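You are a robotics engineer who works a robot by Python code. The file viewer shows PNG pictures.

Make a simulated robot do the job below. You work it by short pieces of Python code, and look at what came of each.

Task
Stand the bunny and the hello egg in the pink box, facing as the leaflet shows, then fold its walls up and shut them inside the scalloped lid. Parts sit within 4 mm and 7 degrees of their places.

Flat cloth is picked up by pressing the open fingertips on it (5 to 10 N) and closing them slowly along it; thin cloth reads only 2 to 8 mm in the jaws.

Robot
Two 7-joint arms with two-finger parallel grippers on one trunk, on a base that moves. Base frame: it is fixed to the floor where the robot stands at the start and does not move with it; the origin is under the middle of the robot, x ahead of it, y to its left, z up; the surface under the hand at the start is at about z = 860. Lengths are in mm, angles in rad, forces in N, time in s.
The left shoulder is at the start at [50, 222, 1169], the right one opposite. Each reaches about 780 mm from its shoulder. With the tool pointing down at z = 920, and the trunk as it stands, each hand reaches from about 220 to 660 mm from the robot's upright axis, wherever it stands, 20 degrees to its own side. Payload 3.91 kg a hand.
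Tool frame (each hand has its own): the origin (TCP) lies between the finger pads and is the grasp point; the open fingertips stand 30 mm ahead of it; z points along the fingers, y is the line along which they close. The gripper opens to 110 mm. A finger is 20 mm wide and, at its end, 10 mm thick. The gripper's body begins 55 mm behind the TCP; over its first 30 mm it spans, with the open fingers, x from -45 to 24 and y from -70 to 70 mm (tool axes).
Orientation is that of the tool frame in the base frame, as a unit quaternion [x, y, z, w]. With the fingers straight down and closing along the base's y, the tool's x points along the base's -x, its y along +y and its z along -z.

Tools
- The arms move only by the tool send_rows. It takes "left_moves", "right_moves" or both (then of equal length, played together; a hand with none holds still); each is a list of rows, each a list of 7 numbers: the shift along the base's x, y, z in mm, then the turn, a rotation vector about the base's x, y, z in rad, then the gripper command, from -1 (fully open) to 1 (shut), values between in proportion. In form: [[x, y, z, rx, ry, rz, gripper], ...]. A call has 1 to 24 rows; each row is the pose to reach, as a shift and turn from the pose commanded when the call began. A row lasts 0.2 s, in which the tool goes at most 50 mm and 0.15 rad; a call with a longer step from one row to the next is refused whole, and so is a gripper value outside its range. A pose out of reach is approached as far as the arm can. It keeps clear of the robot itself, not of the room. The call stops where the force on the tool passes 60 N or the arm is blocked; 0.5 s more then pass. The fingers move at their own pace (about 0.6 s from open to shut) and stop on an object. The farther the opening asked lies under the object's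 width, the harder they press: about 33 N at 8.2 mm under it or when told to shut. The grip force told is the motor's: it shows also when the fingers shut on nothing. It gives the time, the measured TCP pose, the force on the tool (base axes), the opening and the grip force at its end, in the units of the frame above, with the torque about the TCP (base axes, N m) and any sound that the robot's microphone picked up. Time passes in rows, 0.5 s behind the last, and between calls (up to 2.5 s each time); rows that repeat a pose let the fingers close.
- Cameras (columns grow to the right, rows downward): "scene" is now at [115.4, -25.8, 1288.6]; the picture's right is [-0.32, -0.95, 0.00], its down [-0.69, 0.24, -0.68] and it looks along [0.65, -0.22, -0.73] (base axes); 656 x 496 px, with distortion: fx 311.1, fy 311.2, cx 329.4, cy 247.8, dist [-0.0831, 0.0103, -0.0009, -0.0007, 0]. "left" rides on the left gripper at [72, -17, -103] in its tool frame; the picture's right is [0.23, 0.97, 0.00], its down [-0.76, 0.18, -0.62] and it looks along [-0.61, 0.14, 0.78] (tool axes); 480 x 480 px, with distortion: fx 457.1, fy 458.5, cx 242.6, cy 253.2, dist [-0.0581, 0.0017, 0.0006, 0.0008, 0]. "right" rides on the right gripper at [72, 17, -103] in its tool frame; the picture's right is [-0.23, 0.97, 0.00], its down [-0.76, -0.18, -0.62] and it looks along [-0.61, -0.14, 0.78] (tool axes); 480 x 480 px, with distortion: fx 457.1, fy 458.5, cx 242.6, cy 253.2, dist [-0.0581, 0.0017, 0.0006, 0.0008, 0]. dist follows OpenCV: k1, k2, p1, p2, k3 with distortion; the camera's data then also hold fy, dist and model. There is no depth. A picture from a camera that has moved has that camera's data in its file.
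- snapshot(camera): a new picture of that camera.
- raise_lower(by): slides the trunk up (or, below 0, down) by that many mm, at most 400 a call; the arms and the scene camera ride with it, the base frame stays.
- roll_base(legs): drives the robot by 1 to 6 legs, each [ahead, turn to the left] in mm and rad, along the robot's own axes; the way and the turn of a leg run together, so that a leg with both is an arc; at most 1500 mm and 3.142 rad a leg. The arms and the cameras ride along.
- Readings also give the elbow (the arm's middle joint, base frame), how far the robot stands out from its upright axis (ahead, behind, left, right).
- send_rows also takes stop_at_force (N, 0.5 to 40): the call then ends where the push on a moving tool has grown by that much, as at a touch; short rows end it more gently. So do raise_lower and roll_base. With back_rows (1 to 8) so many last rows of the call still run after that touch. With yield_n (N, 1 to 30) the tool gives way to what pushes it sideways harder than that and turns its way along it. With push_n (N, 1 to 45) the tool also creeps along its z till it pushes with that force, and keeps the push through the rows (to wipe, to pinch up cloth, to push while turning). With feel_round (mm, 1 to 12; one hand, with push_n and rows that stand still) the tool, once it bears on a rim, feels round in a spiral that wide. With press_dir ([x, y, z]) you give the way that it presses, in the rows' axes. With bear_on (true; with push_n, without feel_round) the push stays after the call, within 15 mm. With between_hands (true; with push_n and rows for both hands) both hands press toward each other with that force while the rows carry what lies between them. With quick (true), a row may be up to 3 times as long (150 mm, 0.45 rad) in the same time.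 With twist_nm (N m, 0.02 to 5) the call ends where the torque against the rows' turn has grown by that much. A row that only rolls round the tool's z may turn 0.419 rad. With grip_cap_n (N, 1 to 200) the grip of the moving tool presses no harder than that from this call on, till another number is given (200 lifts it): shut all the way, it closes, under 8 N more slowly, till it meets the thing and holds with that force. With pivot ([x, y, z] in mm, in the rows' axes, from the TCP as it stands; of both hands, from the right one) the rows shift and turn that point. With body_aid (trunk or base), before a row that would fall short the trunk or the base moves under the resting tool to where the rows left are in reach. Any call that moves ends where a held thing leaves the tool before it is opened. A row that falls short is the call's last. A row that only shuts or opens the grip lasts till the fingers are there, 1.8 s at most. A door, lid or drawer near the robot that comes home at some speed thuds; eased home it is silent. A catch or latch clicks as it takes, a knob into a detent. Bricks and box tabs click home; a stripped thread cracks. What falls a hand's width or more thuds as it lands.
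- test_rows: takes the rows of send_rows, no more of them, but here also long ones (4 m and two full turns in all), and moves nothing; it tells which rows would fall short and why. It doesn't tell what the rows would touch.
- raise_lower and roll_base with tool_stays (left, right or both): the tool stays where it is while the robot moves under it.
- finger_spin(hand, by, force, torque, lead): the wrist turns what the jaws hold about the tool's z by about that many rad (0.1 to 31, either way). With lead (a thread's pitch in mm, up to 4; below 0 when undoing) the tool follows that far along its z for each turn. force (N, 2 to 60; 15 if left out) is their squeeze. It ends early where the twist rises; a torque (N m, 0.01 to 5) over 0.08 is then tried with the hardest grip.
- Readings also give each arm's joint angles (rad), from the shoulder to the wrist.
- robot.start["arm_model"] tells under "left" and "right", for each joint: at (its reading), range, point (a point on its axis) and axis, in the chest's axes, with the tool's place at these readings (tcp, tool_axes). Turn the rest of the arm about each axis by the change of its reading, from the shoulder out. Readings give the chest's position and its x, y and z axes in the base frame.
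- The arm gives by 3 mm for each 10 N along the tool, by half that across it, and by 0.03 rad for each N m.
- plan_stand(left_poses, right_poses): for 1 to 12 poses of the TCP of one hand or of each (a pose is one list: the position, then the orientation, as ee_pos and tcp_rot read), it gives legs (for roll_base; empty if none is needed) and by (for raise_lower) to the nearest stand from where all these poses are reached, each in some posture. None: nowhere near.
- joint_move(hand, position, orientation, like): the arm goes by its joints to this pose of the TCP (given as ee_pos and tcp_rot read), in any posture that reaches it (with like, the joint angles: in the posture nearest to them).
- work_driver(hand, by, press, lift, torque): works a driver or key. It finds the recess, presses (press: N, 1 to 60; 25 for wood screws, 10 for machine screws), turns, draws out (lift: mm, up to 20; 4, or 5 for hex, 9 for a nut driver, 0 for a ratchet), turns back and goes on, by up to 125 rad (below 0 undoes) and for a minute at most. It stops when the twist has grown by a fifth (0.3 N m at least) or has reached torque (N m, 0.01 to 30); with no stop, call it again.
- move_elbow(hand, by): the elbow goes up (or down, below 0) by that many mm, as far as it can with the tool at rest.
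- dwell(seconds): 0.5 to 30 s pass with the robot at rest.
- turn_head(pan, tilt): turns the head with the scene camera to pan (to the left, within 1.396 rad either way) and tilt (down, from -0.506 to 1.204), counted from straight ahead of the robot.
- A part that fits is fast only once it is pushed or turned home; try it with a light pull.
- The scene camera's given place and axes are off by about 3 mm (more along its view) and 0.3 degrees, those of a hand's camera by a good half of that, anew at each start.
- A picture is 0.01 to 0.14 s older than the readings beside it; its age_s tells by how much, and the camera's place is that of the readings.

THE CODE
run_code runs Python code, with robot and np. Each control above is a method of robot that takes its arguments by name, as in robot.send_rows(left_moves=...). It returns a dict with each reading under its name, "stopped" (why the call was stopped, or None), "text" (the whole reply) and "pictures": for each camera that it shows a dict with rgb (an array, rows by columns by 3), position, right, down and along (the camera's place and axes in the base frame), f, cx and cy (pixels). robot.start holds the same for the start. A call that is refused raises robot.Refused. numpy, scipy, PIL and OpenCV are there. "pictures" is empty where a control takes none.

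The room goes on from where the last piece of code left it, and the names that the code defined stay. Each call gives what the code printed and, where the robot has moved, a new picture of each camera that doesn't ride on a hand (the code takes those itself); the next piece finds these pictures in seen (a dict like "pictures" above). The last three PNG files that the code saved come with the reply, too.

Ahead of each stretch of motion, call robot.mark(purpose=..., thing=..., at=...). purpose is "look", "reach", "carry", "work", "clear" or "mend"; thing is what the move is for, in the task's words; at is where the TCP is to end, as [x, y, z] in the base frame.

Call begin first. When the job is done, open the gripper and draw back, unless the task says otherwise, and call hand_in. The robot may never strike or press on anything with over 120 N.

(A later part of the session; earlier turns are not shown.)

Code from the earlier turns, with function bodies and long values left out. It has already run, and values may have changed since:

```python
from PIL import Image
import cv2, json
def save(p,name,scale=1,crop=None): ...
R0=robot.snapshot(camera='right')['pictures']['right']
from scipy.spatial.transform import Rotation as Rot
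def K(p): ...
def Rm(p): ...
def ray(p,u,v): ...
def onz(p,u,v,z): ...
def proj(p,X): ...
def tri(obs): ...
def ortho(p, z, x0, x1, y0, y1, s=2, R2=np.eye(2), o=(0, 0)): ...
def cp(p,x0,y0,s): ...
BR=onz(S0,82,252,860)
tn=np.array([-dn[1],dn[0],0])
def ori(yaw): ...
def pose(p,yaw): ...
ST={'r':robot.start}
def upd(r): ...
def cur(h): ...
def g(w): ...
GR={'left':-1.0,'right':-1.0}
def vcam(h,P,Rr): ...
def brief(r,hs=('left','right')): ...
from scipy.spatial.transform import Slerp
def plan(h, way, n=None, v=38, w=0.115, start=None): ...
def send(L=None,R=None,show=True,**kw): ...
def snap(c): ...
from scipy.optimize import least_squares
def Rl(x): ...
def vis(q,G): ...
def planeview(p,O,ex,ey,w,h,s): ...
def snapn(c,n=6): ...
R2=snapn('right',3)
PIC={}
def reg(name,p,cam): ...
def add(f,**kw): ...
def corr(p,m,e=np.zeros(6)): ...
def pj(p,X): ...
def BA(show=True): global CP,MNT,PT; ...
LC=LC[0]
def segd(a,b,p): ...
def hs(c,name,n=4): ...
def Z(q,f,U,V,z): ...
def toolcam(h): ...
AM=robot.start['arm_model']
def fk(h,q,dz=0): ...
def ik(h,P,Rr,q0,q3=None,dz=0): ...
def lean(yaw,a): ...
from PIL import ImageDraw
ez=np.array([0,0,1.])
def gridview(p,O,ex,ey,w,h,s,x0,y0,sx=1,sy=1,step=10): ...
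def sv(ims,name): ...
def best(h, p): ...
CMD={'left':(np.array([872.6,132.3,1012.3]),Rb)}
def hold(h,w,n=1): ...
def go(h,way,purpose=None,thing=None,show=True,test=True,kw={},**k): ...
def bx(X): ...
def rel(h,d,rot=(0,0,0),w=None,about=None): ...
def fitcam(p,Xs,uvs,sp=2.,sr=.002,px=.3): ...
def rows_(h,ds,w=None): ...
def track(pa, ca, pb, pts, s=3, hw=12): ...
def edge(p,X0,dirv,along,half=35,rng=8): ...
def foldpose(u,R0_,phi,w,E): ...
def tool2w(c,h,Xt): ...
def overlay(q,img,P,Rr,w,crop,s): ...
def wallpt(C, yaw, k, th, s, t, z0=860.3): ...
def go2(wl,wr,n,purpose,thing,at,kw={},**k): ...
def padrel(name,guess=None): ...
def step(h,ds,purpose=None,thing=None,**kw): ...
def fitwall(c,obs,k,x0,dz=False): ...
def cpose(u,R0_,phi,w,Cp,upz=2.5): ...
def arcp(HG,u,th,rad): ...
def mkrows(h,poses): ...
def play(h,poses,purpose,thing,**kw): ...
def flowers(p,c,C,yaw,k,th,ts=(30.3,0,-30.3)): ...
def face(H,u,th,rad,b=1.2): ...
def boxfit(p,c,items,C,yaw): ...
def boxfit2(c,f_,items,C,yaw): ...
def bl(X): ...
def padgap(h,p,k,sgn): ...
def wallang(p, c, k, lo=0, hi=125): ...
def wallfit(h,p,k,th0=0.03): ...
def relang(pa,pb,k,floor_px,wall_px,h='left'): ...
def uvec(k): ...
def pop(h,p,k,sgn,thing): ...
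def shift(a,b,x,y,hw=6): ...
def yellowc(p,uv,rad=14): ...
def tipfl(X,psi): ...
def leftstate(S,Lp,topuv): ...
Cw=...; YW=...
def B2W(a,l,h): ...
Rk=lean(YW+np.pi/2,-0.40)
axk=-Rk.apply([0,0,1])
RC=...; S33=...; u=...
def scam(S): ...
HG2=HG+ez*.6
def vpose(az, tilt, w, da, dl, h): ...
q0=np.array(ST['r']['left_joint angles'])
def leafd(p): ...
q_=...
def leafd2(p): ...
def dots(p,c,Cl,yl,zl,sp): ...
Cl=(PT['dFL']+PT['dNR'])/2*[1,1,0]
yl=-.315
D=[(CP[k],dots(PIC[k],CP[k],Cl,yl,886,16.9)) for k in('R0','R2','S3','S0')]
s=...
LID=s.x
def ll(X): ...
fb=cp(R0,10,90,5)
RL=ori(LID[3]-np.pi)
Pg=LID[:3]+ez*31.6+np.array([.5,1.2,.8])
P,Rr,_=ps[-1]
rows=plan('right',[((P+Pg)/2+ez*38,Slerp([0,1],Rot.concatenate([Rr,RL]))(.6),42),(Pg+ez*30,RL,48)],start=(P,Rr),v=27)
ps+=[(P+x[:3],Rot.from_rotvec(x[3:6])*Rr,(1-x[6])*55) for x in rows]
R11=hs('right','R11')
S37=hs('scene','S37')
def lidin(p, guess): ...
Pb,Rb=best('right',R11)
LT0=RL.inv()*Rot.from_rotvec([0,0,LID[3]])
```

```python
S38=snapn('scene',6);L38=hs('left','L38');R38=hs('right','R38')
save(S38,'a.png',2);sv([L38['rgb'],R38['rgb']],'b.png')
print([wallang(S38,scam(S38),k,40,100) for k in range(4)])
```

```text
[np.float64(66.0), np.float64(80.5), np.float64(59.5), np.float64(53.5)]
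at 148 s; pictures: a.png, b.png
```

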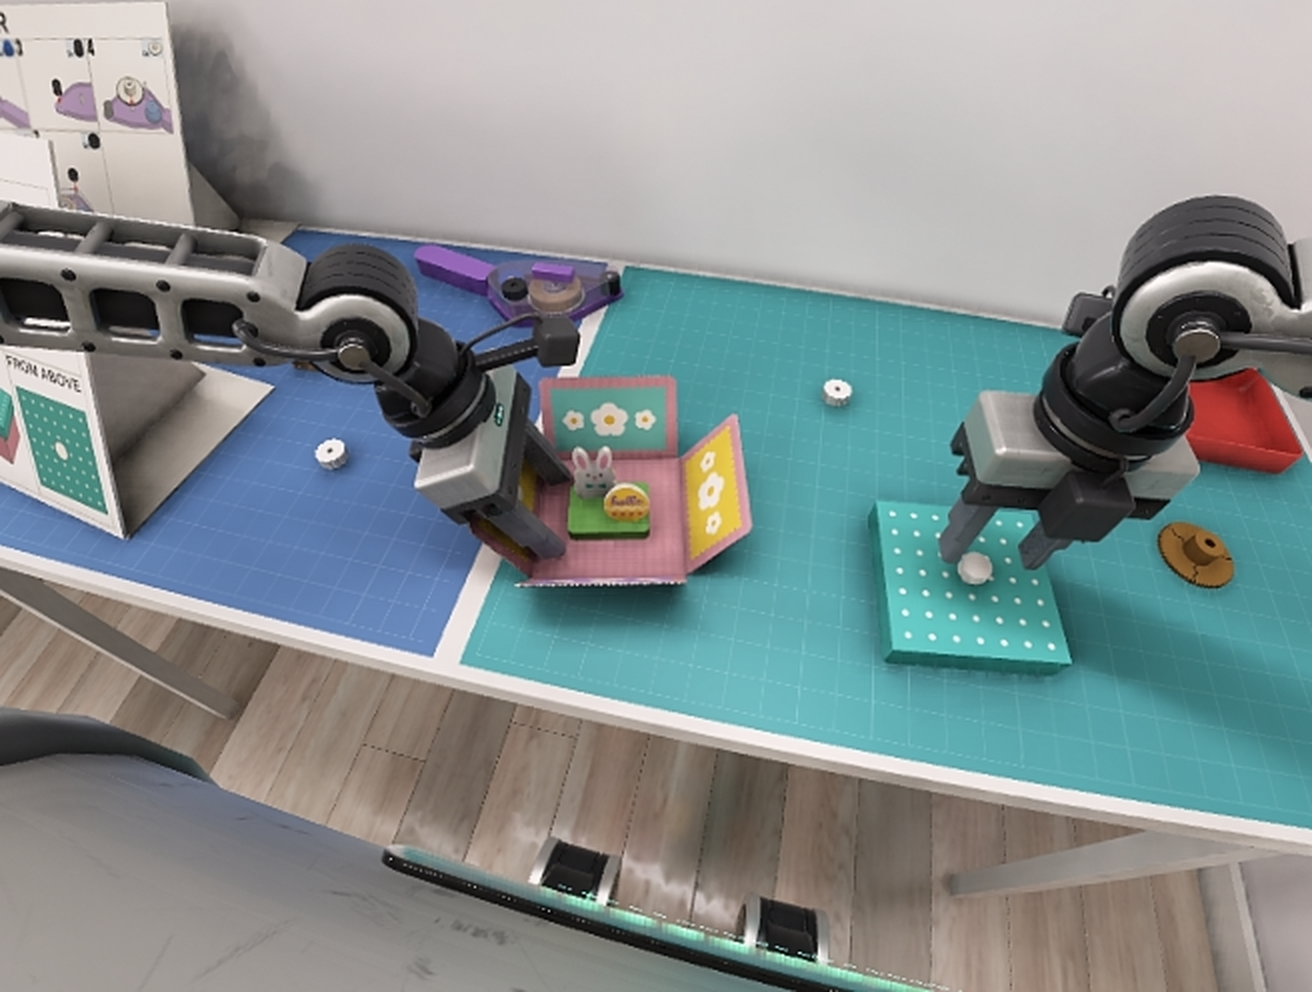

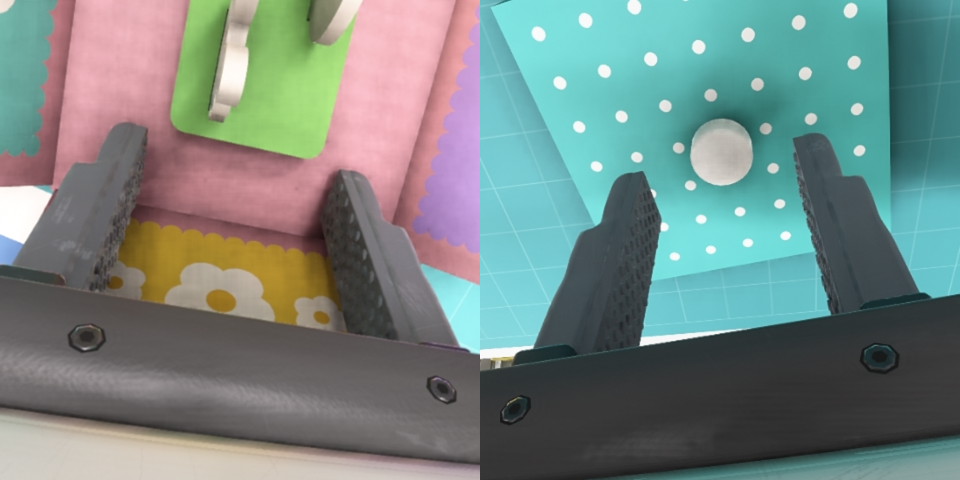

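```python
print(axk, bl(cur('left')[0]))
Pl,Rl=cur('left')
for x in(-10,10): print(bl(Pl+Rl.apply([x,0,30])))
AZ=np.radians(45);TV=0.95
P1=CMD['left'][0]+axk*60+uvec(1)*.5;P2=CMD['left'][0]+axk*100
Pa,RV=vpose(AZ,TV,108,70,72,104);Pb,_=vpose(AZ,TV,108,66,67,80)
wayL=[(P1,Rk,62),(P2,Rk,62),(Pa,RV,108),(Pb,RV,108)]
rowsL=plan('left',wayL,start=CMD['left'],v=32,w=.1);print(len(rowsL));print(robot.test_rows(left_moves=rowsL)['text'])
def fingerpts(P,Rr,w):
    return P+Rr.apply([[x,sg*(w/2+y),z] for sg in(1,-1) for x in(-10,0,10) for y in(0,10) for z in np.linspace(31,-55,16)])
def walld(X,k,th):
    u=uvec(k);v=np.cross(ez,u);d=X-wallpt(Cw,YW,k,th,0,0);es=u*np.cos(th)+ez*np.sin(th);en=u*np.sin(th)-ez*np.cos(th)
    s=d@es;t=d@v;n=d@en;return np.sqrt((s-np.clip(s,0,76.4))**2+(t-np.clip(t,-57,57))**2+n**2).min()
REST=np.radians([67,64.5,59.5,53.5])
q=np.array(ST['r']['left_joint angles'])
for r_ in rowsL:
    P=CMD['left'][0]+r_[:3];Rr=Rot.from_rotvec(r_[3:6])*CMD['left'][1];w_=(1-r_[6])*55
    q,e=ik('left',P,Rr,q);p,_=fk('left',q);X=fingerpts(P,Rr,w_)
    print(bl(P),round(w_),q,round(e,1),leafd2(p),[round(walld(X,k,REST[k]),1) for k in range(4)],round(X[:,2].min()-860))
print(AM['left']['range'])
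```

```text
[0.07 0.38 0.92] [0.7, 51.9, 893.6]
[0.6, 49.3, 862.1]
[0.5, 30.9, 870.0]
15
every row is in reach
[0.0, 59.3, 903.3] 62 [ 1.69  1.12 -2.05  2.18 -1.63  0.84 -0.28] 0.0 [200, 166, 242] [np.float64(20.9), np.float64(7.1), np.float64(21.1), np.float64(98.9)] 11
[0.0, 71.7, 932.3] 62 [ 1.75  1.19 -2.02  2.21 -1.55  0.93 -0.33] 0.0 [220, 174, 230] [np.float64(33.8), np.float64(8.3), np.float64(37.7), np.float64(119.4)] 40
[-0.4, 85.5, 965.7] 62 [ 1.83  1.26 -1.97  2.24 -1.45  1.03 -0.38] 0.0 [241, 182, 220] [np.float64(49.3), np.float64(10.2), np.float64(56.8), np.float64(147.5)] 73
[1.2, 92.0, 981.0] 64 [ 1.86  1.29 -1.95  2.23 -1.38  1.07 -0.46] 0.0 [250, 182, 211] [np.float64(54.8), np.float64(19.6), np.float64(66.1), np.float64(160.4)] 88
[7.6, 92.9, 980.9] 68 [ 1.83  1.3  -1.93  2.16 -1.27  1.06 -0.64] 0.0 [249, 169, 193] [np.float64(48.4), np.float64(20.3), np.float64(69.6), np.float64(157.5)] 88
[17.2, 94.0, 980.8] 73 [ 1.8   1.28 -1.92  2.08 -1.16  1.07 -0.83] 0.0 [244, 153, 176] [np.float64(39.3), np.float64(21.3), np.float64(76.2), np.float64(154.8)] 87
[29.1, 95.2, 980.5] 78 [ 1.76  1.26 -1.9   1.98 -1.05  1.1  -1.01] 0.0 [236, 136, 160] [np.float64(28.8), np.float64(22.5), np.float64(85.1), np.float64(152.5)] 87
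[42.1, 96.2, 980.0] 83 [ 1.72  1.22 -1.87  1.86 -0.94  1.14 -1.19] 0.0 [225, 118, 147] [np.float64(20.4), np.float64(24.0), np.float64(95.4), np.float64(151.1)] 86
[55.4, 97.0, 979.4] 87 [ 1.67  1.17 -1.85  1.75 -0.85  1.21 -1.35] 0.0 [212, 103, 139] [np.float64(19.1), np.float64(25.8), np.float64(106.3), np.float64(150.5)] 86
[67.9, 97.4, 978.4] 92 [ 1.63  1.12 -1.83  1.62 -0.77  1.28 -1.49] 0.0 [197, 91, 139] [np.float64(20.3), np.float64(27.6), np.float64(116.7), np.float64(150.2)] 86
[78.7, 97.2, 977.3] 97 [ 1.59  1.06 -1.8   1.5  -0.7   1.37 -1.62] 0.0 [182, 82, 144] [np.float64(25.6), np.float64(29.3), np.float64(126.0), np.float64(149.5)] 87
[86.7, 96.1, 975.8] 102 [ 1.55  0.99 -1.78  1.38 -0.65  1.46 -1.74] 0.0 [168, 78, 154] [np.float64(30.4), np.float64(30.6), np.float64(133.1), np.float64(147.7)] 87
[91.0, 94.2, 974.0] 107 [ 1.52  0.94 -1.77  1.28 -0.61  1.54 -1.84] 0.0 [156, 78, 166] [np.float64(31.9), np.float64(31.3), np.float64(137.2), np.float64(143.9)] 87
[89.7, 90.9, 962.7] 108 [ 1.49  0.91 -1.77  1.25 -0.61  1.55 -1.89] 0.0 [150, 81, 174] [np.float64(25.3), np.float64(24.4), np.float64(130.6), np.float64(134.0)] 77
[87.4, 88.4, 949.3] 108 [ 1.46  0.9  -1.77  1.25 -0.61  1.53 -1.9 ] 0.0 [147, 83, 180] [np.float64(17.0), np.float64(16.1), np.float64(121.5), np.float64(123.9)] 63
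[[-1.15192, 2.96706], [-0.40143, 2.56563], [-2.56563, 2.56563], [0.03491, 2.51327], [-2.86234, 2.86234], [-2.00713, 2.00713], [-3.00197, 3.00197]]
at 148 s; pictures: scene
```

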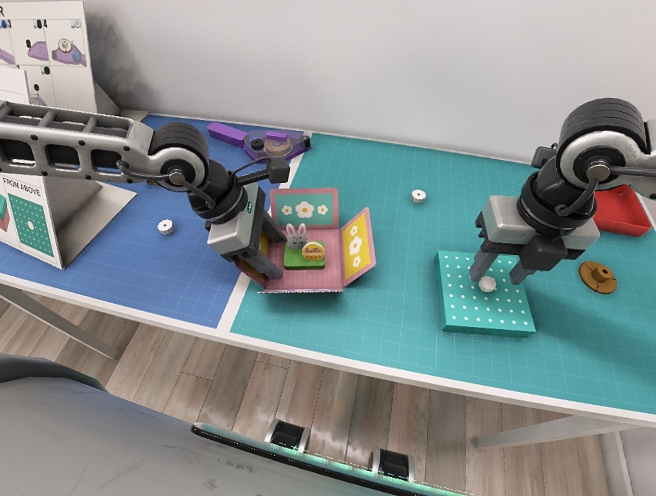

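```python
for i in (8,10,11,12,14):
    r_=rowsL[i];P=CMD['left'][0]+r_[:3];Rr=Rot.from_rotvec(r_[3:6])*CMD['left'][1]
    out=[]
    for q3 in(-1.4,-1.55,-1.7,-1.85,-2.0,-2.15):
        qq,e=ik('left',P,Rr,q,q3);p,_=fk('left',qq);out.append((q3,int(p[3][2]),leafd2(p)[1]))
    print(i,out)
print([(k,v['st']['left_joint angles'][2],v['st']['left_elbow']) for k,v in PIC.items() if 'st' in v and v['cam']=='left'])
```

```text
8 [(-1.4, 1139, 101), (-1.55, 1152, 102), (-1.7, 1164, 102), (-1.85, 1177, 103), (-2.0, 1191, 104), (-2.15, 1205, 105)]
10 [(-1.4, 1129, 81), (-1.55, 1143, 81), (-1.7, 1157, 82), (-1.85, 1172, 82), (-2.0, 1186, 84), (-2.15, 1202, 86)]
11 [(-1.4, 1124, 78), (-1.55, 1139, 78), (-1.7, 1153, 78), (-1.85, 1167, 79), (-2.0, 1182, 80), (-2.15, 1198, 83)]
12 [(-1.4, 1119, 78), (-1.55, 1133, 78), (-1.7, 1148, 78), (-1.85, 1162, 79), (-2.0, 1177, 80), (-2.15, 1192, 83)]
14 [(-1.4, 1107, 83), (-1.55, 1121, 82), (-1.7, 1136, 82), (-1.85, 1150, 83), (-2.0, 1165, 85), (-2.15, 1180, 87)]
[('L2', -1.541, [596.0, 243.1, 1237.1]), ('L3', -1.607, [606.3, 243.6, 1184.8]), ('L4', -2.189, [613.6, 219.8, 1193.8]), ('L6', -2.178, [611.4, 225.8, 1205.3]), ('L7', -2.091, [617.6, 121.2, 1248.3]), ('L8', -2.112, [620.0, 118.7, 1240.0]), ('L9', -2.124, [619.5, 116.4, 1232.1]), ('L10', -2.196, [598.5, 247.0, 1228.5]), ('L11', -2.168, [604.2, 246.5, 1204.6]), ('L12', -2.023, [616.9, 86.4, 1231.3]), ('L13', -2.033, [619.8, 83.8, 1227.6]), ('L14', -2.037, [617.0, 84.7, 1229.0]), ('L15', -2.049, [619.6, 80.9, 1217.6]), ('L16', -2.073, [623.8, 127.0, 1204.7]), ('L17', -2.091, [626.1, 128.7, 1200.2]), ('L18', -2.053, [626.6, 143.2, 1213.0]), ('L19', -2.084, [626.6, 131.6, 1198.0]), ('L20', -2.084, [630.1, 138.7, 1198.0]), ('L21', -2.042, [623.3, 142.3, 1211.4]), ('L22', -2.089, [627.0,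 144.5, 1198.9]), ('L23', -2.087, [627.4, 141.3, 1196.5]), ('L24', -2.087, [625.5, 143.4, 1200.4]), ('L25', -2.075, [626.0, 149.9, 1205.0]), ('L26', -2.075, [626.0, 149.9, 1205.0]), ('L27', -2.014, [621.5, 127.5, 1234.2]), ('L28', -2.014, [616.3, 162.7, 1250.9]), ('L29', -2.011, [626.0, 141.8, 1191.6]), ('L30', -2.011, [625.7, 147.2, 1194.0]), ('L31', -1.89, [628.1, 153.8, 1205.0]), ('L32', -1.88, [625.6, 158.1, 1192.5]), ('L33', -1.873, [626.0, 152.0, 1203.5]), ('L34', -1.869, [628.6, 138.1, 1193.3]), ('L35', -2.155, [614.7, 126.1, 1265.7]), ('L36', -1.991, [604.1, 186.4, 1274.7]), ('L37', -2.173, [590.4, 278.0, 1205.5]), ('L38', -2.061, [581.3, 294.7, 1172.1]), ('L39', -2.164, [592.7, 269.6, 1194.8]), ('L40', -2.161, [594.8, 270.4, 1197.6]), ('L41', -2.115, [563.5, 315.6, 1188.2]), ('L42', -2.068, [542.0, 341.3, 1183.2]), ('L43', -2.019, [568.6, 307.3, 1198.9]), ('L44', -2.032, [561.1, 318.8, 1183.7]), ('L45', -2.021, [546.6, 336.0, 1184.2]), ('L46', -1.951, [536.9, 344.6, 1191.6]), ('L47', -2.025, [577.7, 301.8, 1172.9])]
at 148 s; pictures: none, as the robot has not moved
```

```python
RLc=CMD['right'][1];dR_=RLc.apply([-.2,-.4,0])+[0,0,-29.3]
fr=[.2,.55,.82,.95,1]+[1]*10;ws=[46,42,38,34,32,28,22,12]+[0]*7
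rowsR=[list(map(float,[*(dR_*f),0,0,0,g(w_)])) for f,w_ in zip(fr,ws)]
print(robot.test_rows(left_moves=rowsL,right_moves=rowsR)['text'])
robot.mark(purpose='reach',thing='scalloped lid',at=(CMD['right'][0]+dR_).tolist())
r=send(L=rowsL,R=rowsR)
CMD['left']=(Pb,RV);CMD['right']=(CMD['right'][0]+dR_,RLc)
print(CMD['left'][0]-cur('left')[0],CMD['right'][0]-cur('right')[0],r['chest position'])
S50=snapn('scene',6);L50=hs('left','L50');R50=hs('right','R50')
save(S50,'a.png',3,(140,100,580,360));sv([L50['rgb'],R50['rgb']],'b.png')
LIN=lidin(R50,(np.array([0,-1,32.3]),LT0))
```

```text
every row is in reach
t 152.2 stopped None
left [683.6, -27.3, 949.1] [-0.261, 0.85, -0.136, -0.436] F [0.3, -0.4, -0.6] T [-0.02, 0.01, -0.02] w 105.9 ff 0.0 elb [604.5, 243.6, 1149.8] q [1.484, 0.906, -1.81, 1.253, -0.593, 1.52, -1.92]
right [457.2, -346.0, 919.2] [0.988, -0.155, 0.001, 0.001] F [-0.1, -0.2, -0.3] T [-0.01, -0.01, -0.02] w 20.3 ff 32.9 elb [255.4, -538.2, 1180.7] q [1.649, 0.759, -1.876, 2.051, -1.639, 1.325, 1.145]
  > left joints allow a turn about the tool's z of: [1.222, -5.236]
  > right joints allow a turn about the tool's z of: [1.745, -4.014]
[ 0.18 -1.25  0.22] [-1.5  -0.86  0.18] [187.9, -44.0, 1169.0]
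dots 32 res 0.07 lid in tool [-0.02 -0.8  33.53] rot [ 6.52 -0.35  1.53]
at 152 s; pictures: scene, a.png, b.png
```

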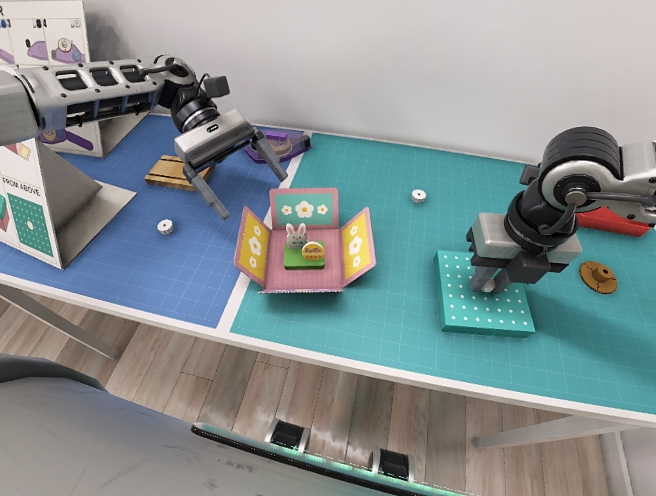

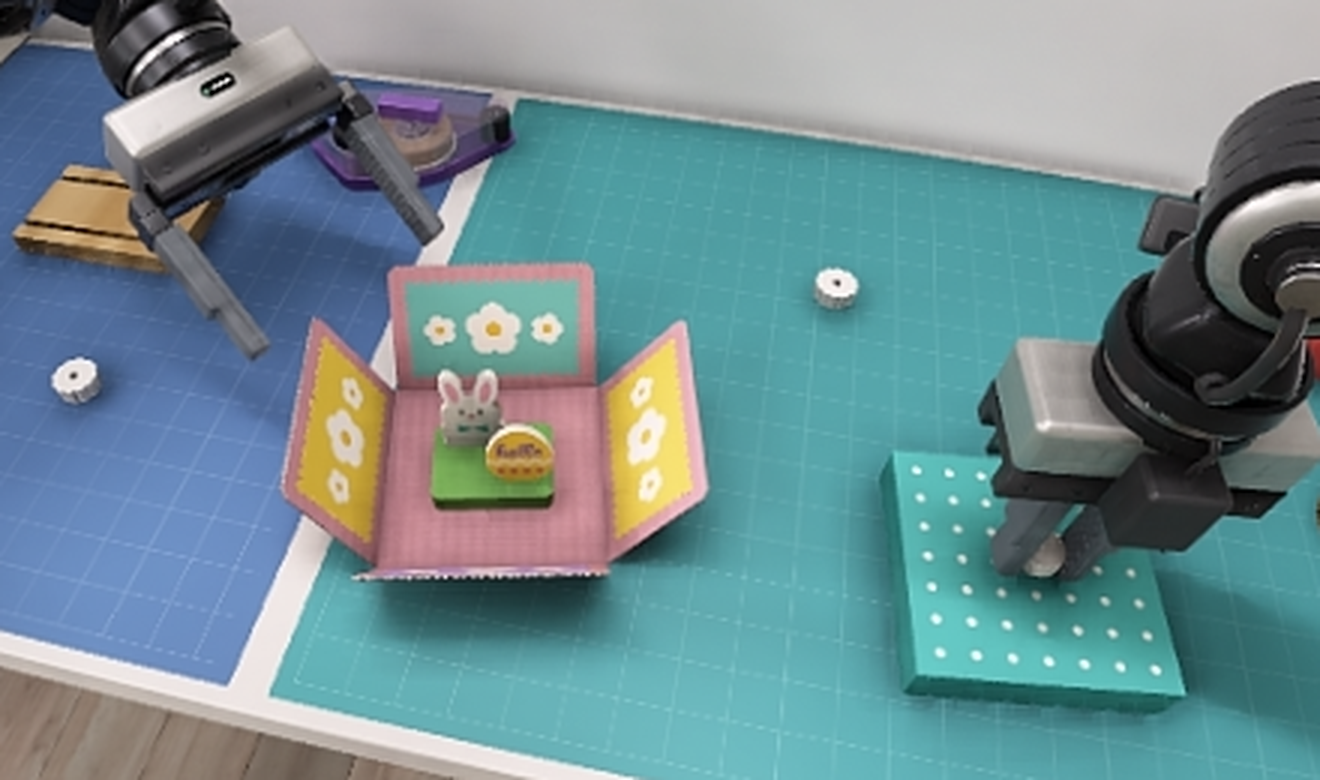

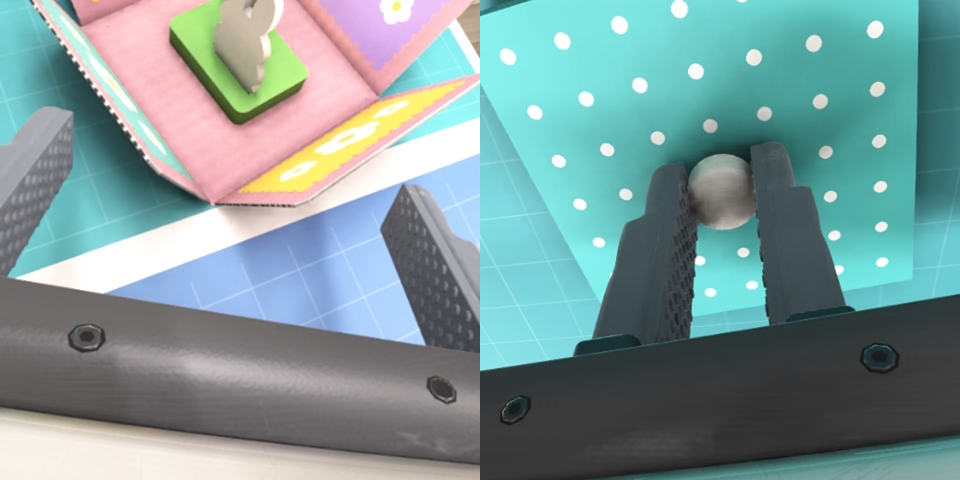

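```python
def drawl(p,c,lines,crop,s):
    im=Image.fromarray(np.asarray(p['rgb']).astype(np.uint8)).crop(crop);im=im.resize((im.width*s,im.height*s),Image.LANCZOS);dr=ImageDraw.Draw(im)
    for X,col in lines:
        X=np.array(X);X=np.vstack([np.linspace(X[i],X[i+1],6) for i in range(len(X)-1)])
        uv=(pj(c,X)-crop[:2]+.5)*s-.5;dr.line([tuple(x) for x in uv],fill=col)
    return im
def wl(C,yaw,k,th): return [wallpt(C,yaw,k,th,s,t) for s,t in((0,-58),(76.4,-56),(76.4,56),(0,58),(0,-58))]
c=scam(S50);ths=[wallang(S50,c,k,40,100) for k in range(4)];print(ths)
obsS={k:flowers(S50,c,Cw,YW,k,np.radians(ths[k])) for k in(0,)}
print(obsS,[pj(c,wallpt(Cw,YW,0,np.radians(ths[0]),*st))[0] for st,_ in obsS[0]])
drawl(S50,c,[(wl(Cw,YW,k,np.radians(ths[k])),(255,0,0)) for k in range(4)],(215,165,395,315),7).save('a.png')
cL=corr(L50,MNT['left'])
drawl(L50,cL,[(wl(Cw,YW,k,np.radians(ths[k])),(255,0,0)) for k in range(4)],(0,0,480,260),3).save('b.png')
```

```text
[np.float64(65.0), np.float64(64.75), np.float64(59.5), np.float64(53.5)]
{0: [((38, 30.3), array([286.21, 209.74])), ((38, 0), array([304.08, 209.4 ])), ((38, -30.3), array([321.85, 209.11]))]} [array([285.5 , 209.64]), array([303.39, 209.32]), array([321.27, 209.01])]
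at 152 s; pictures: a.png, b.png
```

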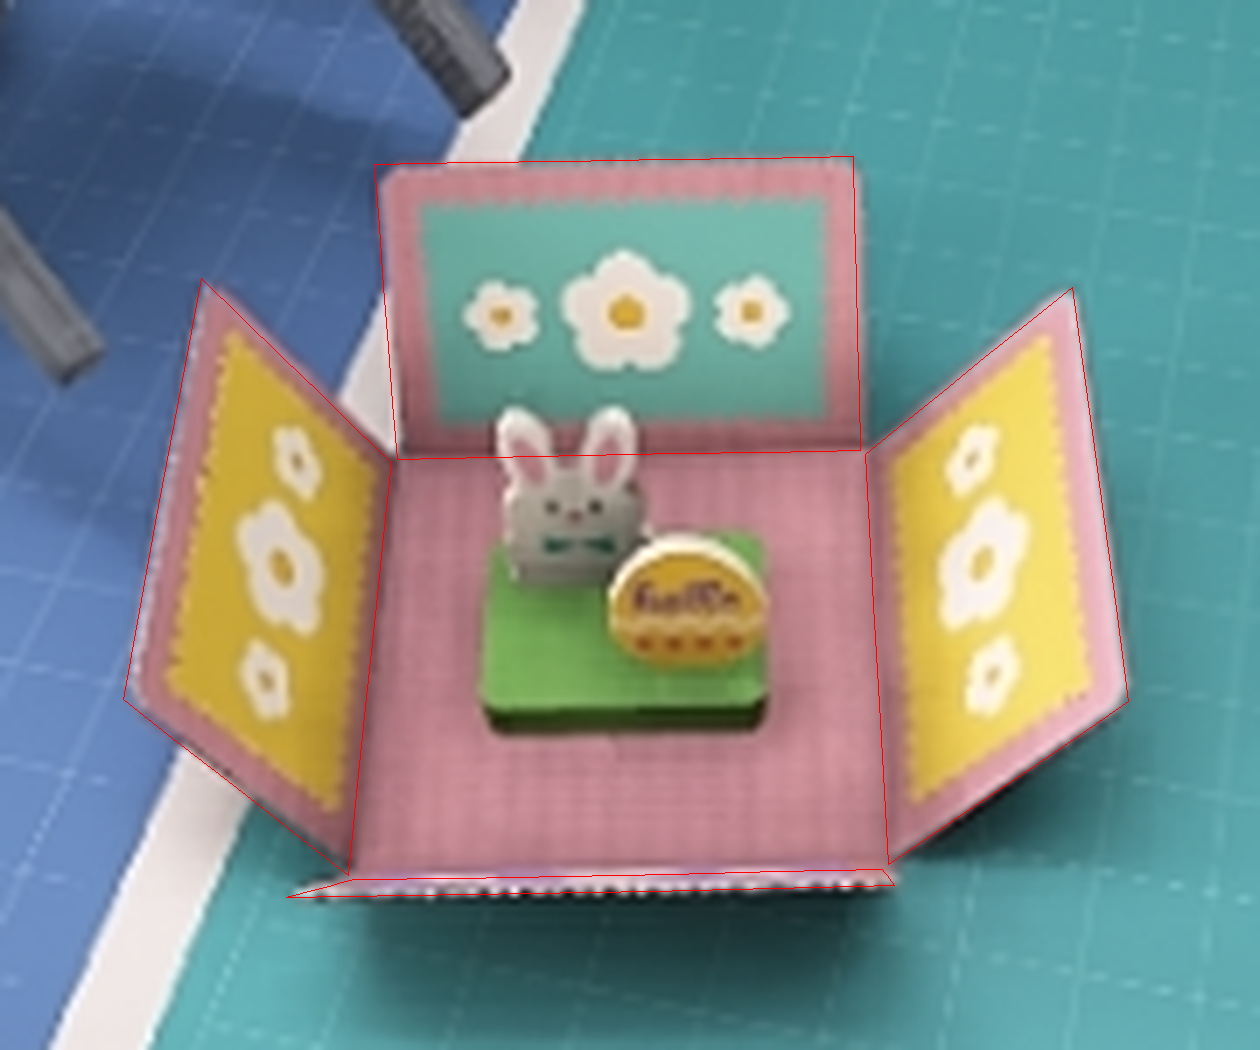

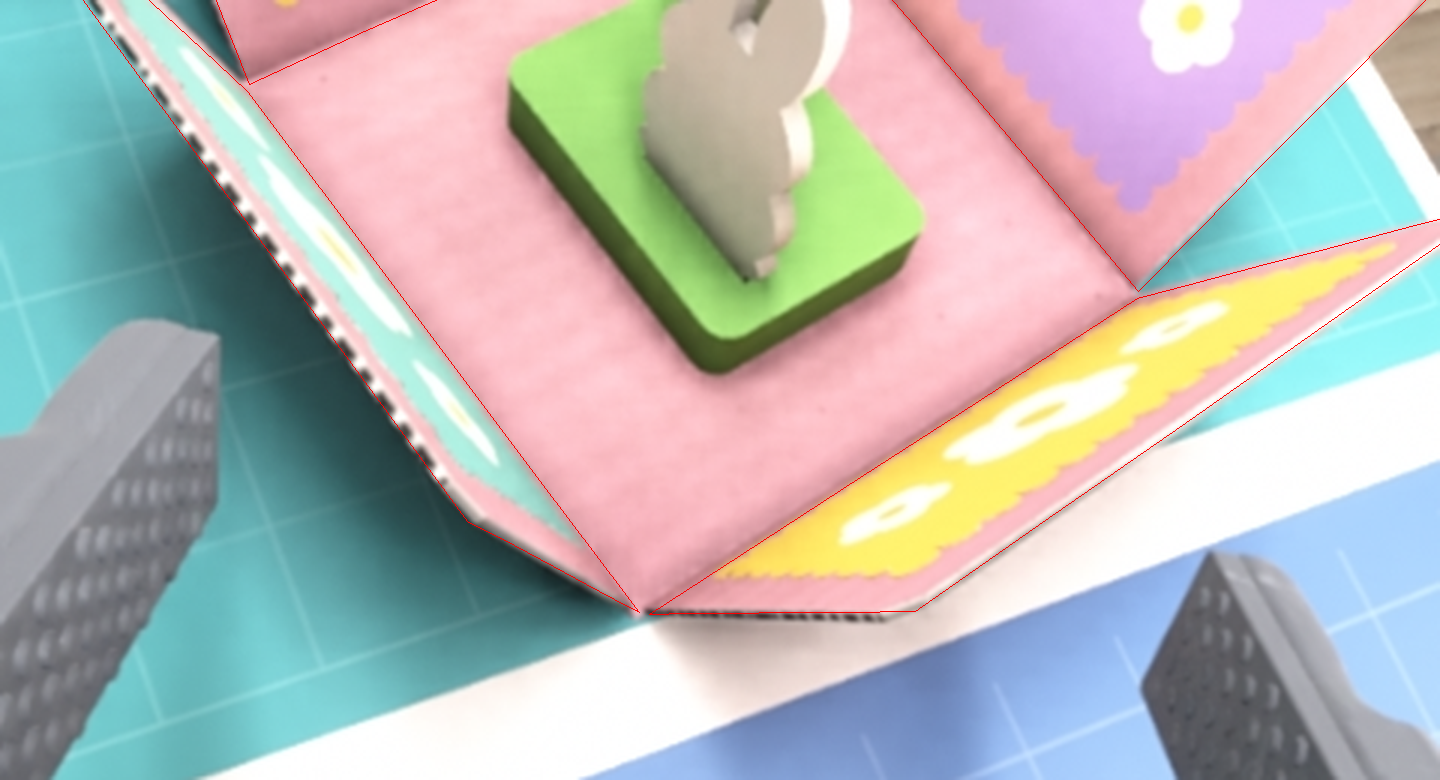

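```python
Cw=Cw-uvec(1)*0.6
REST=np.radians([65,64.7,59.5,53.5])
LTP=np.array([0,0,33.2]);HI=61.3;HL=26.5
def lidpose(a0,l0,z0,sa,sl,dy=0):
    n=np.array([-sa,-sl,np.sqrt(1-sa*sa-sl*sl)]);ax=np.cross(ez,n);s_=np.linalg.norm(ax)
    Rl=Rot.from_rotvec([0,0,YW+dy])*Rot.from_rotvec(ax/s_*np.arcsin(s_) if s_>1e-9 else [0,0,0])
    top=B2W(a0,l0,z0)-Rl.apply([-HI,-HI,-HL]);Rt=Rl*LT0.inv();return top-Rt.apply(LTP),Rt
def lidpts(P,Rt,X): return P+Rt.apply(LTP+LT0.apply(X))
tt=np.linspace(-HI,HI,62)
SK={0:[[HI,t,z] for t in tt for z in(-HL,-20,-10,-1.2)],1:[[t,HI,z] for t in tt for z in(-HL,-20,-10,-1.2)],2:[[-HI,t,z] for t in tt for z in(-HL,-20,-10,-1.2)],3:[[t,-HI,z] for t in tt for z in(-HL,-20,-10,-1.2)]}
def lidrep(P,Rt,ths):
    return {s:[round(float(walld(lidpts(P,Rt,SK[s]),k,ths[k])),1) for k in range(4)] for s in range(4)}
def corners(P,Rt): return [(np.array(bl(x))-[0,0,860]).round(1).tolist() for x in lidpts(P,Rt,[[-HI,-HI,-HL],[-HI,HI,-HL],[HI,-HI,-HL],[HI,HI,-HL]])]
print(corners(*cur('right')))
OR=np.array([0,0,.5]);OL=np.array([0.3,-.3,0])
def LP(*a,**k): P,Rt=lidpose(*a,**k);return (P+OR,Rt,0)
def VP(w,da,dl,h): P,Rr=vpose(AZ,TV,w,da,dl,h);return (P+OL,Rr,w)
wayR=[(CMD['right'][0]+[0,0,22],RLc,0),LP(-130,-275,50,.12,.14),LP(-114,-175,52,.22,.255),LP(-102,-109,41.5,.22,.255)]
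wayL=[VP(110,58,58,58)]
rowsR=plan('right',wayR,start=CMD['right'],n=12);rowsL=plan('left',wayL,start=CMD['left'],n=12)
print(robot.test_rows(left_moves=rowsL,right_moves=rowsR)['text'])
for r_,l_ in zip(rowsR,rowsL):
    P=CMD['right'][0]+r_[:3];Rr=Rot.from_rotvec(r_[3:6])*CMD['right'][1];rep=lidrep(P,Rr,REST)
    X=fingerpts(CMD['left'][0]+l_[:3],RV,107)
    print(corners(P,Rr)[:3],[min(rep[s]) for s in range(4)],[round(float(walld(X,k,REST[k])),1) for k in(0,1)])
for pose in (LP(-58.5,-58.5,58.5,.19,.19),LP(-61,-61,51,0,0)):
    print(robot.test_rows(right_moves=mkrows('right',[pose]))['text'], ik('right',pose[0],pose[1],np.array(ST['r']['right_joint angles'])))
```

```text
[[-145.7, -317.8, -0.5], [-130.2, -196.2, -0.7], [-24.1, -333.3, -0.3], [-8.6, -211.7, -0.5]]
every row is in reach
[[-147.3, -318.5, 12.7], [-131.4, -197.0, 12.7], [-25.8, -334.5, 12.7]] [110.9, 104.0, 120.9, 225.1] [14.4, 15.4]
[[-144.4, -316.2, 29.6], [-131.5, -194.3, 33.0], [-22.6, -329.2, 32.2]] [103.3, 97.8, 117.5, 220.4] [12.6, 13.5]
[[-139.0, -303.2, 41.4], [-131.5, -181.2, 50.5], [-16.9, -311.3, 48.7]] [84.7, 81.6, 107.4, 204.2] [11.0, 11.7]
[[-133.1, -284.6, 49.0], [-131.2, -162.9, 63.5], [-11.2, -287.9, 61.2]] [63.1, 60.9, 94.4, 182.1] [9.6, 10.1]
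[[-128.4, -264.5, 51.7], [-129.7, -143.4, 70.7], [-6.9, -265.8, 68.0]] [47.4, 43.6, 82.9, 160.6] [8.5, 8.9]
[[-124.8, -239.3, 53.4], [-126.6, -118.8, 76.2], [-3.8, -241.1, 73.1]] [37.7, 29.6, 68.9, 135.7] [7.9, 8.0]
[[-120.5, -211.1, 54.1], [-123.0, -91.4, 80.6], [-0.1, -213.6, 77.0]] [38.5, 33.1, 45.0, 107.8] [7.9, 7.8]
[[-115.6, -182.9, 53.2], [-118.9, -64.1, 83.3], [4.2, -186.2, 79.2]] [37.0, 22.6, 28.0, 79.9] [8.2, 7.8]
[[-111.6, -158.3, 51.7], [-115.1, -39.8, 83.0], [8.0, -161.9, 78.7]] [31.0, 20.3, 20.4, 55.3] [8.4, 7.9]
[[-107.4, -134.8, 48.3], [-111.0, -16.3, 79.6], [12.1, -138.3, 75.3]] [21.7, 16.0, 12.1, 31.7] [8.6, 7.9]
[[-103.8, -117.2, 44.3], [-107.3, 1.3, 75.5], [15.7, -120.7, 71.2]] [13.3, 11.3, 8.2, 14.7] [8.8, 8.0]
[[-102.0, -109.0, 42.0], [-105.5, 9.5, 73.3], [17.5, -112.5, 69.0]] [9.0, 8.6, 6.7, 6.9] [8.9, 8.0]
every row is in reach (array([ 1.7 ,  0.06, -1.65,  1.72, -1.61,  1.26,  1.4 ]), np.float64(0.0010159534811844248))
every row is in reach (array([ 1.66, -0.14, -1.69,  1.38, -1.46,  1.46,  1.23]), np.float64(0.0020697704847781983))
at 152 s; pictures: scene
```

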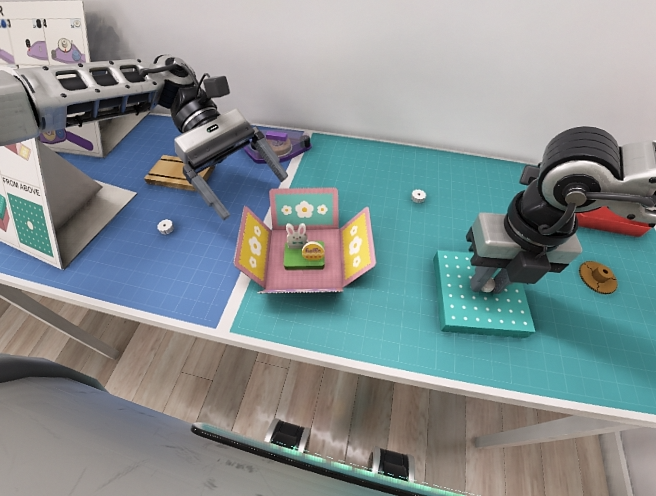

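```python
wayL=[VP(110,55.5,56,58)]
r=go2(wayL,wayR,13,'carry','scalloped lid',wayR[-1][0])
print(CMD['left'][0]-cur('left')[0],CMD['right'][0]-cur('right')[0],r['chest position'],corners(*cur('right')))
def lidlines(P,Rt,H=62.5):
    sq=lambda z:[[-H,-H,z],[-H,H,z],[H,H,z],[H,-H,z],[-H,-H,z]]
    return [(lidpts(P,Rt,sq(0)),(255,255,0)),(lidpts(P,Rt,sq(-HL)),(0,0,255))]
def look(n):
    S=snapn('scene',6);L=hs('left','L%d'%n);R=hs('right','R%d'%n);globals().update({'S%d'%n:S,'L%d'%n:L,'R%d'%n:R})
    save(S,'a.png',5,(190,130,440,330));Image.fromarray(np.hstack([L['rgb'],R['rgb']])).resize((1440,720),Image.LANCZOS).save('b.png')
    return lidin(R,(np.array([0,-.8,33.5]),LT0))
look(51)
```

```text
t 155.4 stopped None
left [672.2, -38.9, 927.3] [-0.261, 0.85, -0.135, -0.437] F [-0.2, 0.3, 0.4] T [-0.03, -0.01, 0.01] w 109.0 ff 0.0 elb [606.0, 240.5, 1136.3] q [1.438, 0.892, -1.81, 1.283, -0.604, 1.457, -1.927]
right [513.4, -155.0, 986.5] [0.981, -0.091, 0.121, -0.118] F [-0.6, -0.5, -0.8] T [-0.02, 0.02, -0.04] w 20.3 ff 32.9 elb [356.7, -458.6, 1205.8] q [1.693, 0.325, -1.698, 2.047, -1.707, 1.157, 1.491]
  > left joints allow a turn about the tool's z of: [1.222, -5.236]
  > right joints allow a turn about the tool's z of: [1.571, -4.363]
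[-0.56  0.57  0.02] [-0.19 -0.17  0.83] [187.9, -44.1, 1169.4] [[-102.2, -108.9, 41.4], [-105.6, 9.6, 72.5], [17.4, -112.5, 67.9], [14.1, 6.1, 99.0]]
dots 32 res 0.08 lid in tool [ 0.   -0.79 33.51] rot [ 5.86 -0.38  1.26]
at 155 s; pictures: scene, a.png, b.png
```

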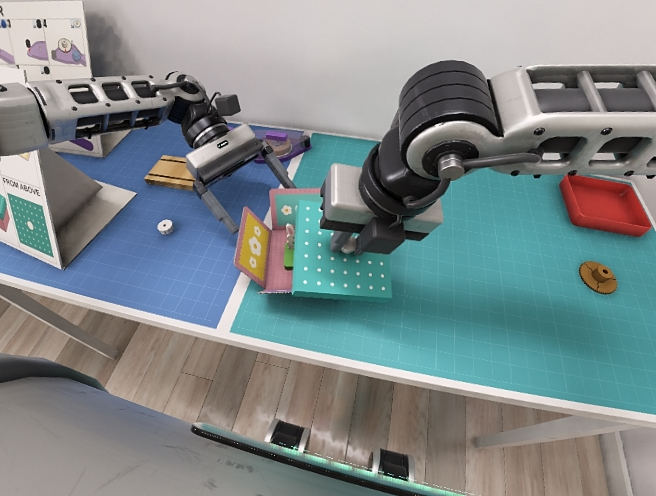

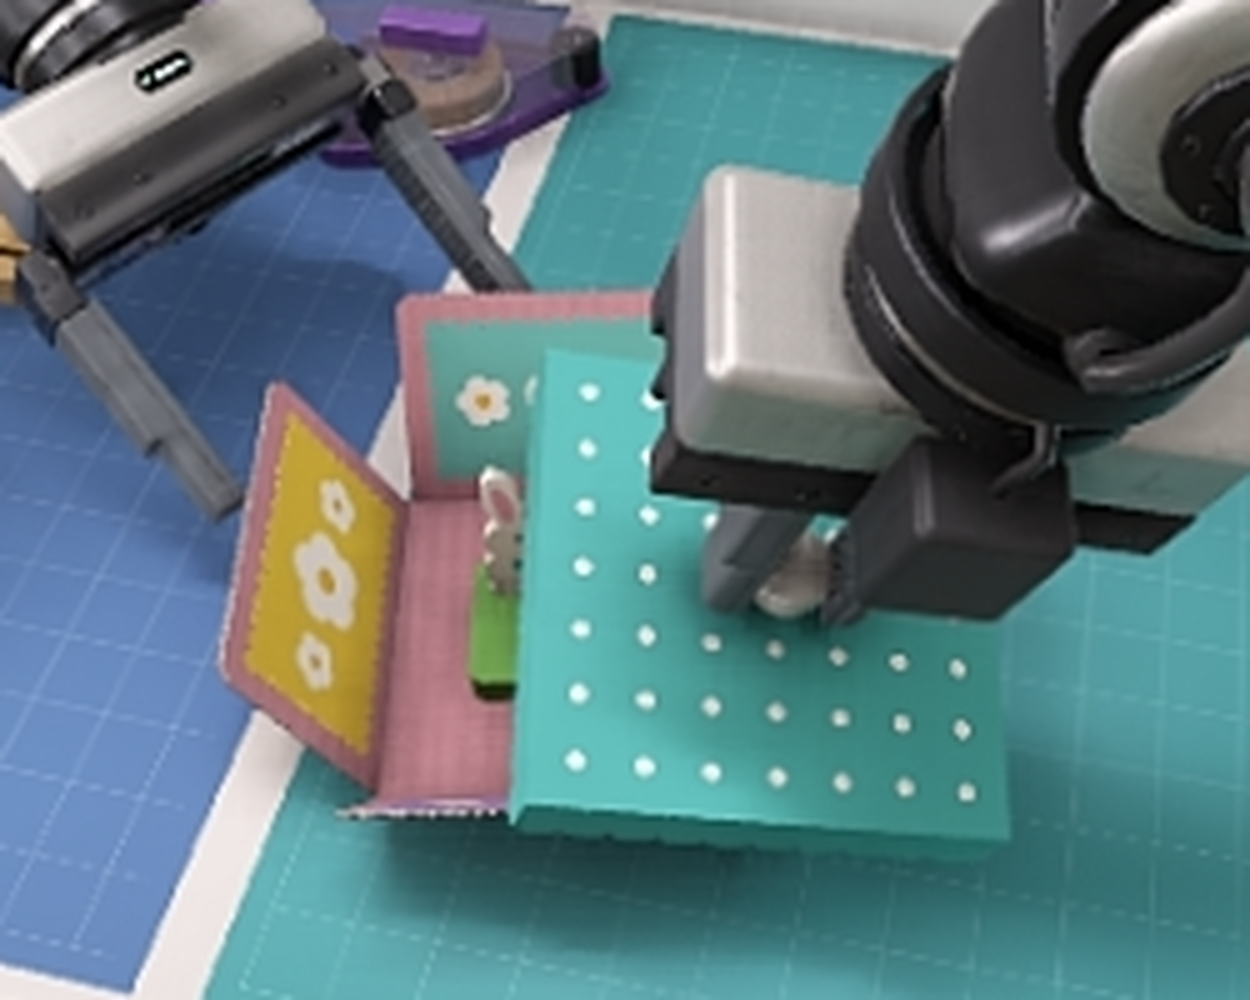

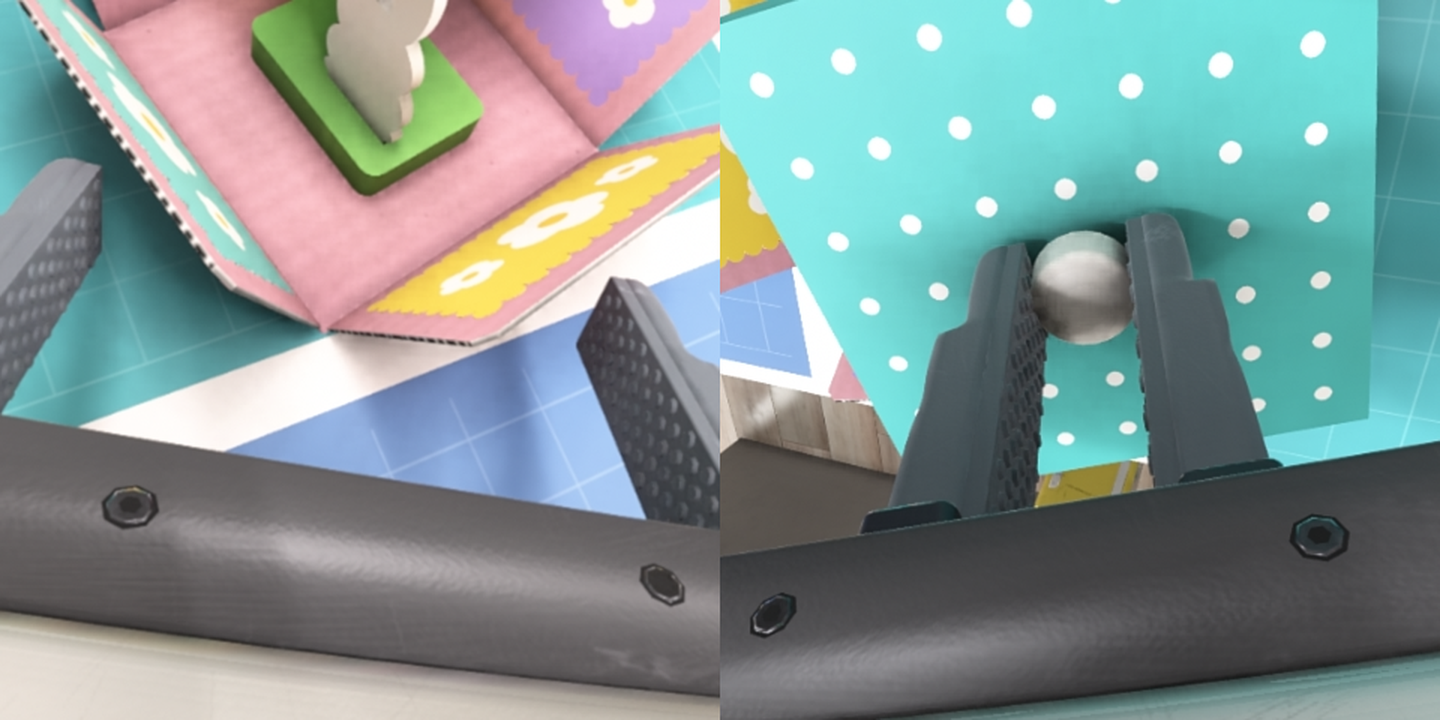

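```python
def lidscene(S,P,Rt):
    # lid pose from its dots in the scene picture: shift (a,l,h) and turn against the given pose
    c=scam(S);im=cv2.resize(np.asarray(S['rgb']).astype(np.float32),None,fx=4,fy=4,interpolation=cv2.INTER_CUBIC)
    G_=np.array([[i*LID[4],j*LID[4],0] for i in range(-3,4) for j in range(-3,4) if (i,j)!=(0,0)]);X=lidpts(P,Rt,G_);uv=pj(c,X)
    m=((im[:,:,0]>150)&(im[:,:,1]>170)).astype(np.uint8);n,lab,stt,cen=cv2.connectedComponentsWithStats(m)
    cs=np.array([(cen[i]+.5)/4-.5 for i in range(1,n) if 90<stt[i][4]<330 and stt[i][4]>.68*stt[i][2]*stt[i][3]])
    dm=np.linalg.norm(uv[:,None]-cs[None],axis=2);j=dm.argmin(1);ok=dm.min(1)<4;ctr=lidpts(P,Rt,[[0,0,0]])[0];Rb=Rot.from_rotvec([0,0,YW])
    f=lambda x:(pj(c,ctr+Rb.apply(x[:3])+Rot.from_rotvec(Rb.apply(x[3:])).apply(X[ok]-ctr))-cs[j[ok]]).ravel()
    s=least_squares(f,np.zeros(6),loss='soft_l1',f_scale=.2);s2=least_squares(lambda x:f(np.r_[x[0],x[1],0,0,0,x[2]]),np.zeros(3),loss='soft_l1',f_scale=.2)
    print('scene dots',ok.sum(),'res',abs(s.fun).mean().round(3),'shift',s.x[:3],'rot mrad',s.x[3:]*1e3,'| flat',s2.x*[1,1,1e3],abs(s2.fun).mean().round(3));return s.x
lidscene(S50,np.array(R50['st']['right_ee_pos']),Rot.from_quat(R50['st']['right_tcp_rot']))
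lidscene(S51,*cur('right'))
def vlines(P,Rr,w): return [(P+Rr.apply([[x,sg*(w/2+y),z] for x,y,z in((10,0,0),(10,0,30),(-10,0,30),(-10,10,30),(10,10,30),(10,0,30))]),(0,255,0)) for sg in(1,-1)]
def ovl(S,L,ths,C=None,yaw=None):
    C=Cw if C is None else C;yaw=YW if yaw is None else yaw
    ls=[(wl(C,yaw,k,np.radians(ths[k])),(255,0,0)) for k in range(4)]+lidlines(*cur('right'))+vlines(*cur('left'),ST['r']['left_gripper_width'])
    drawl(S,scam(S),ls,(210,160,400,320),7).save('a.png');drawl(L,corr(L,MNT['left']),ls,(0,0,480,330),3).save('b.png')
ovl(S51,L51,np.degrees(REST))
```

```text
scene dots 16 res 0.037 shift [-1.72 -0.6   2.07] rot mrad [ 1.82  3.04 -3.87] | flat [-0.71 -1.71 -3.23] 0.095
scene dots 20 res 0.062 shift [-0.14 -1.23  0.91] rot mrad [2.21 1.31 0.46] | flat [ 0.48 -1.27 -0.81] 0.08
at 155 s; pictures: a.png, b.png
```

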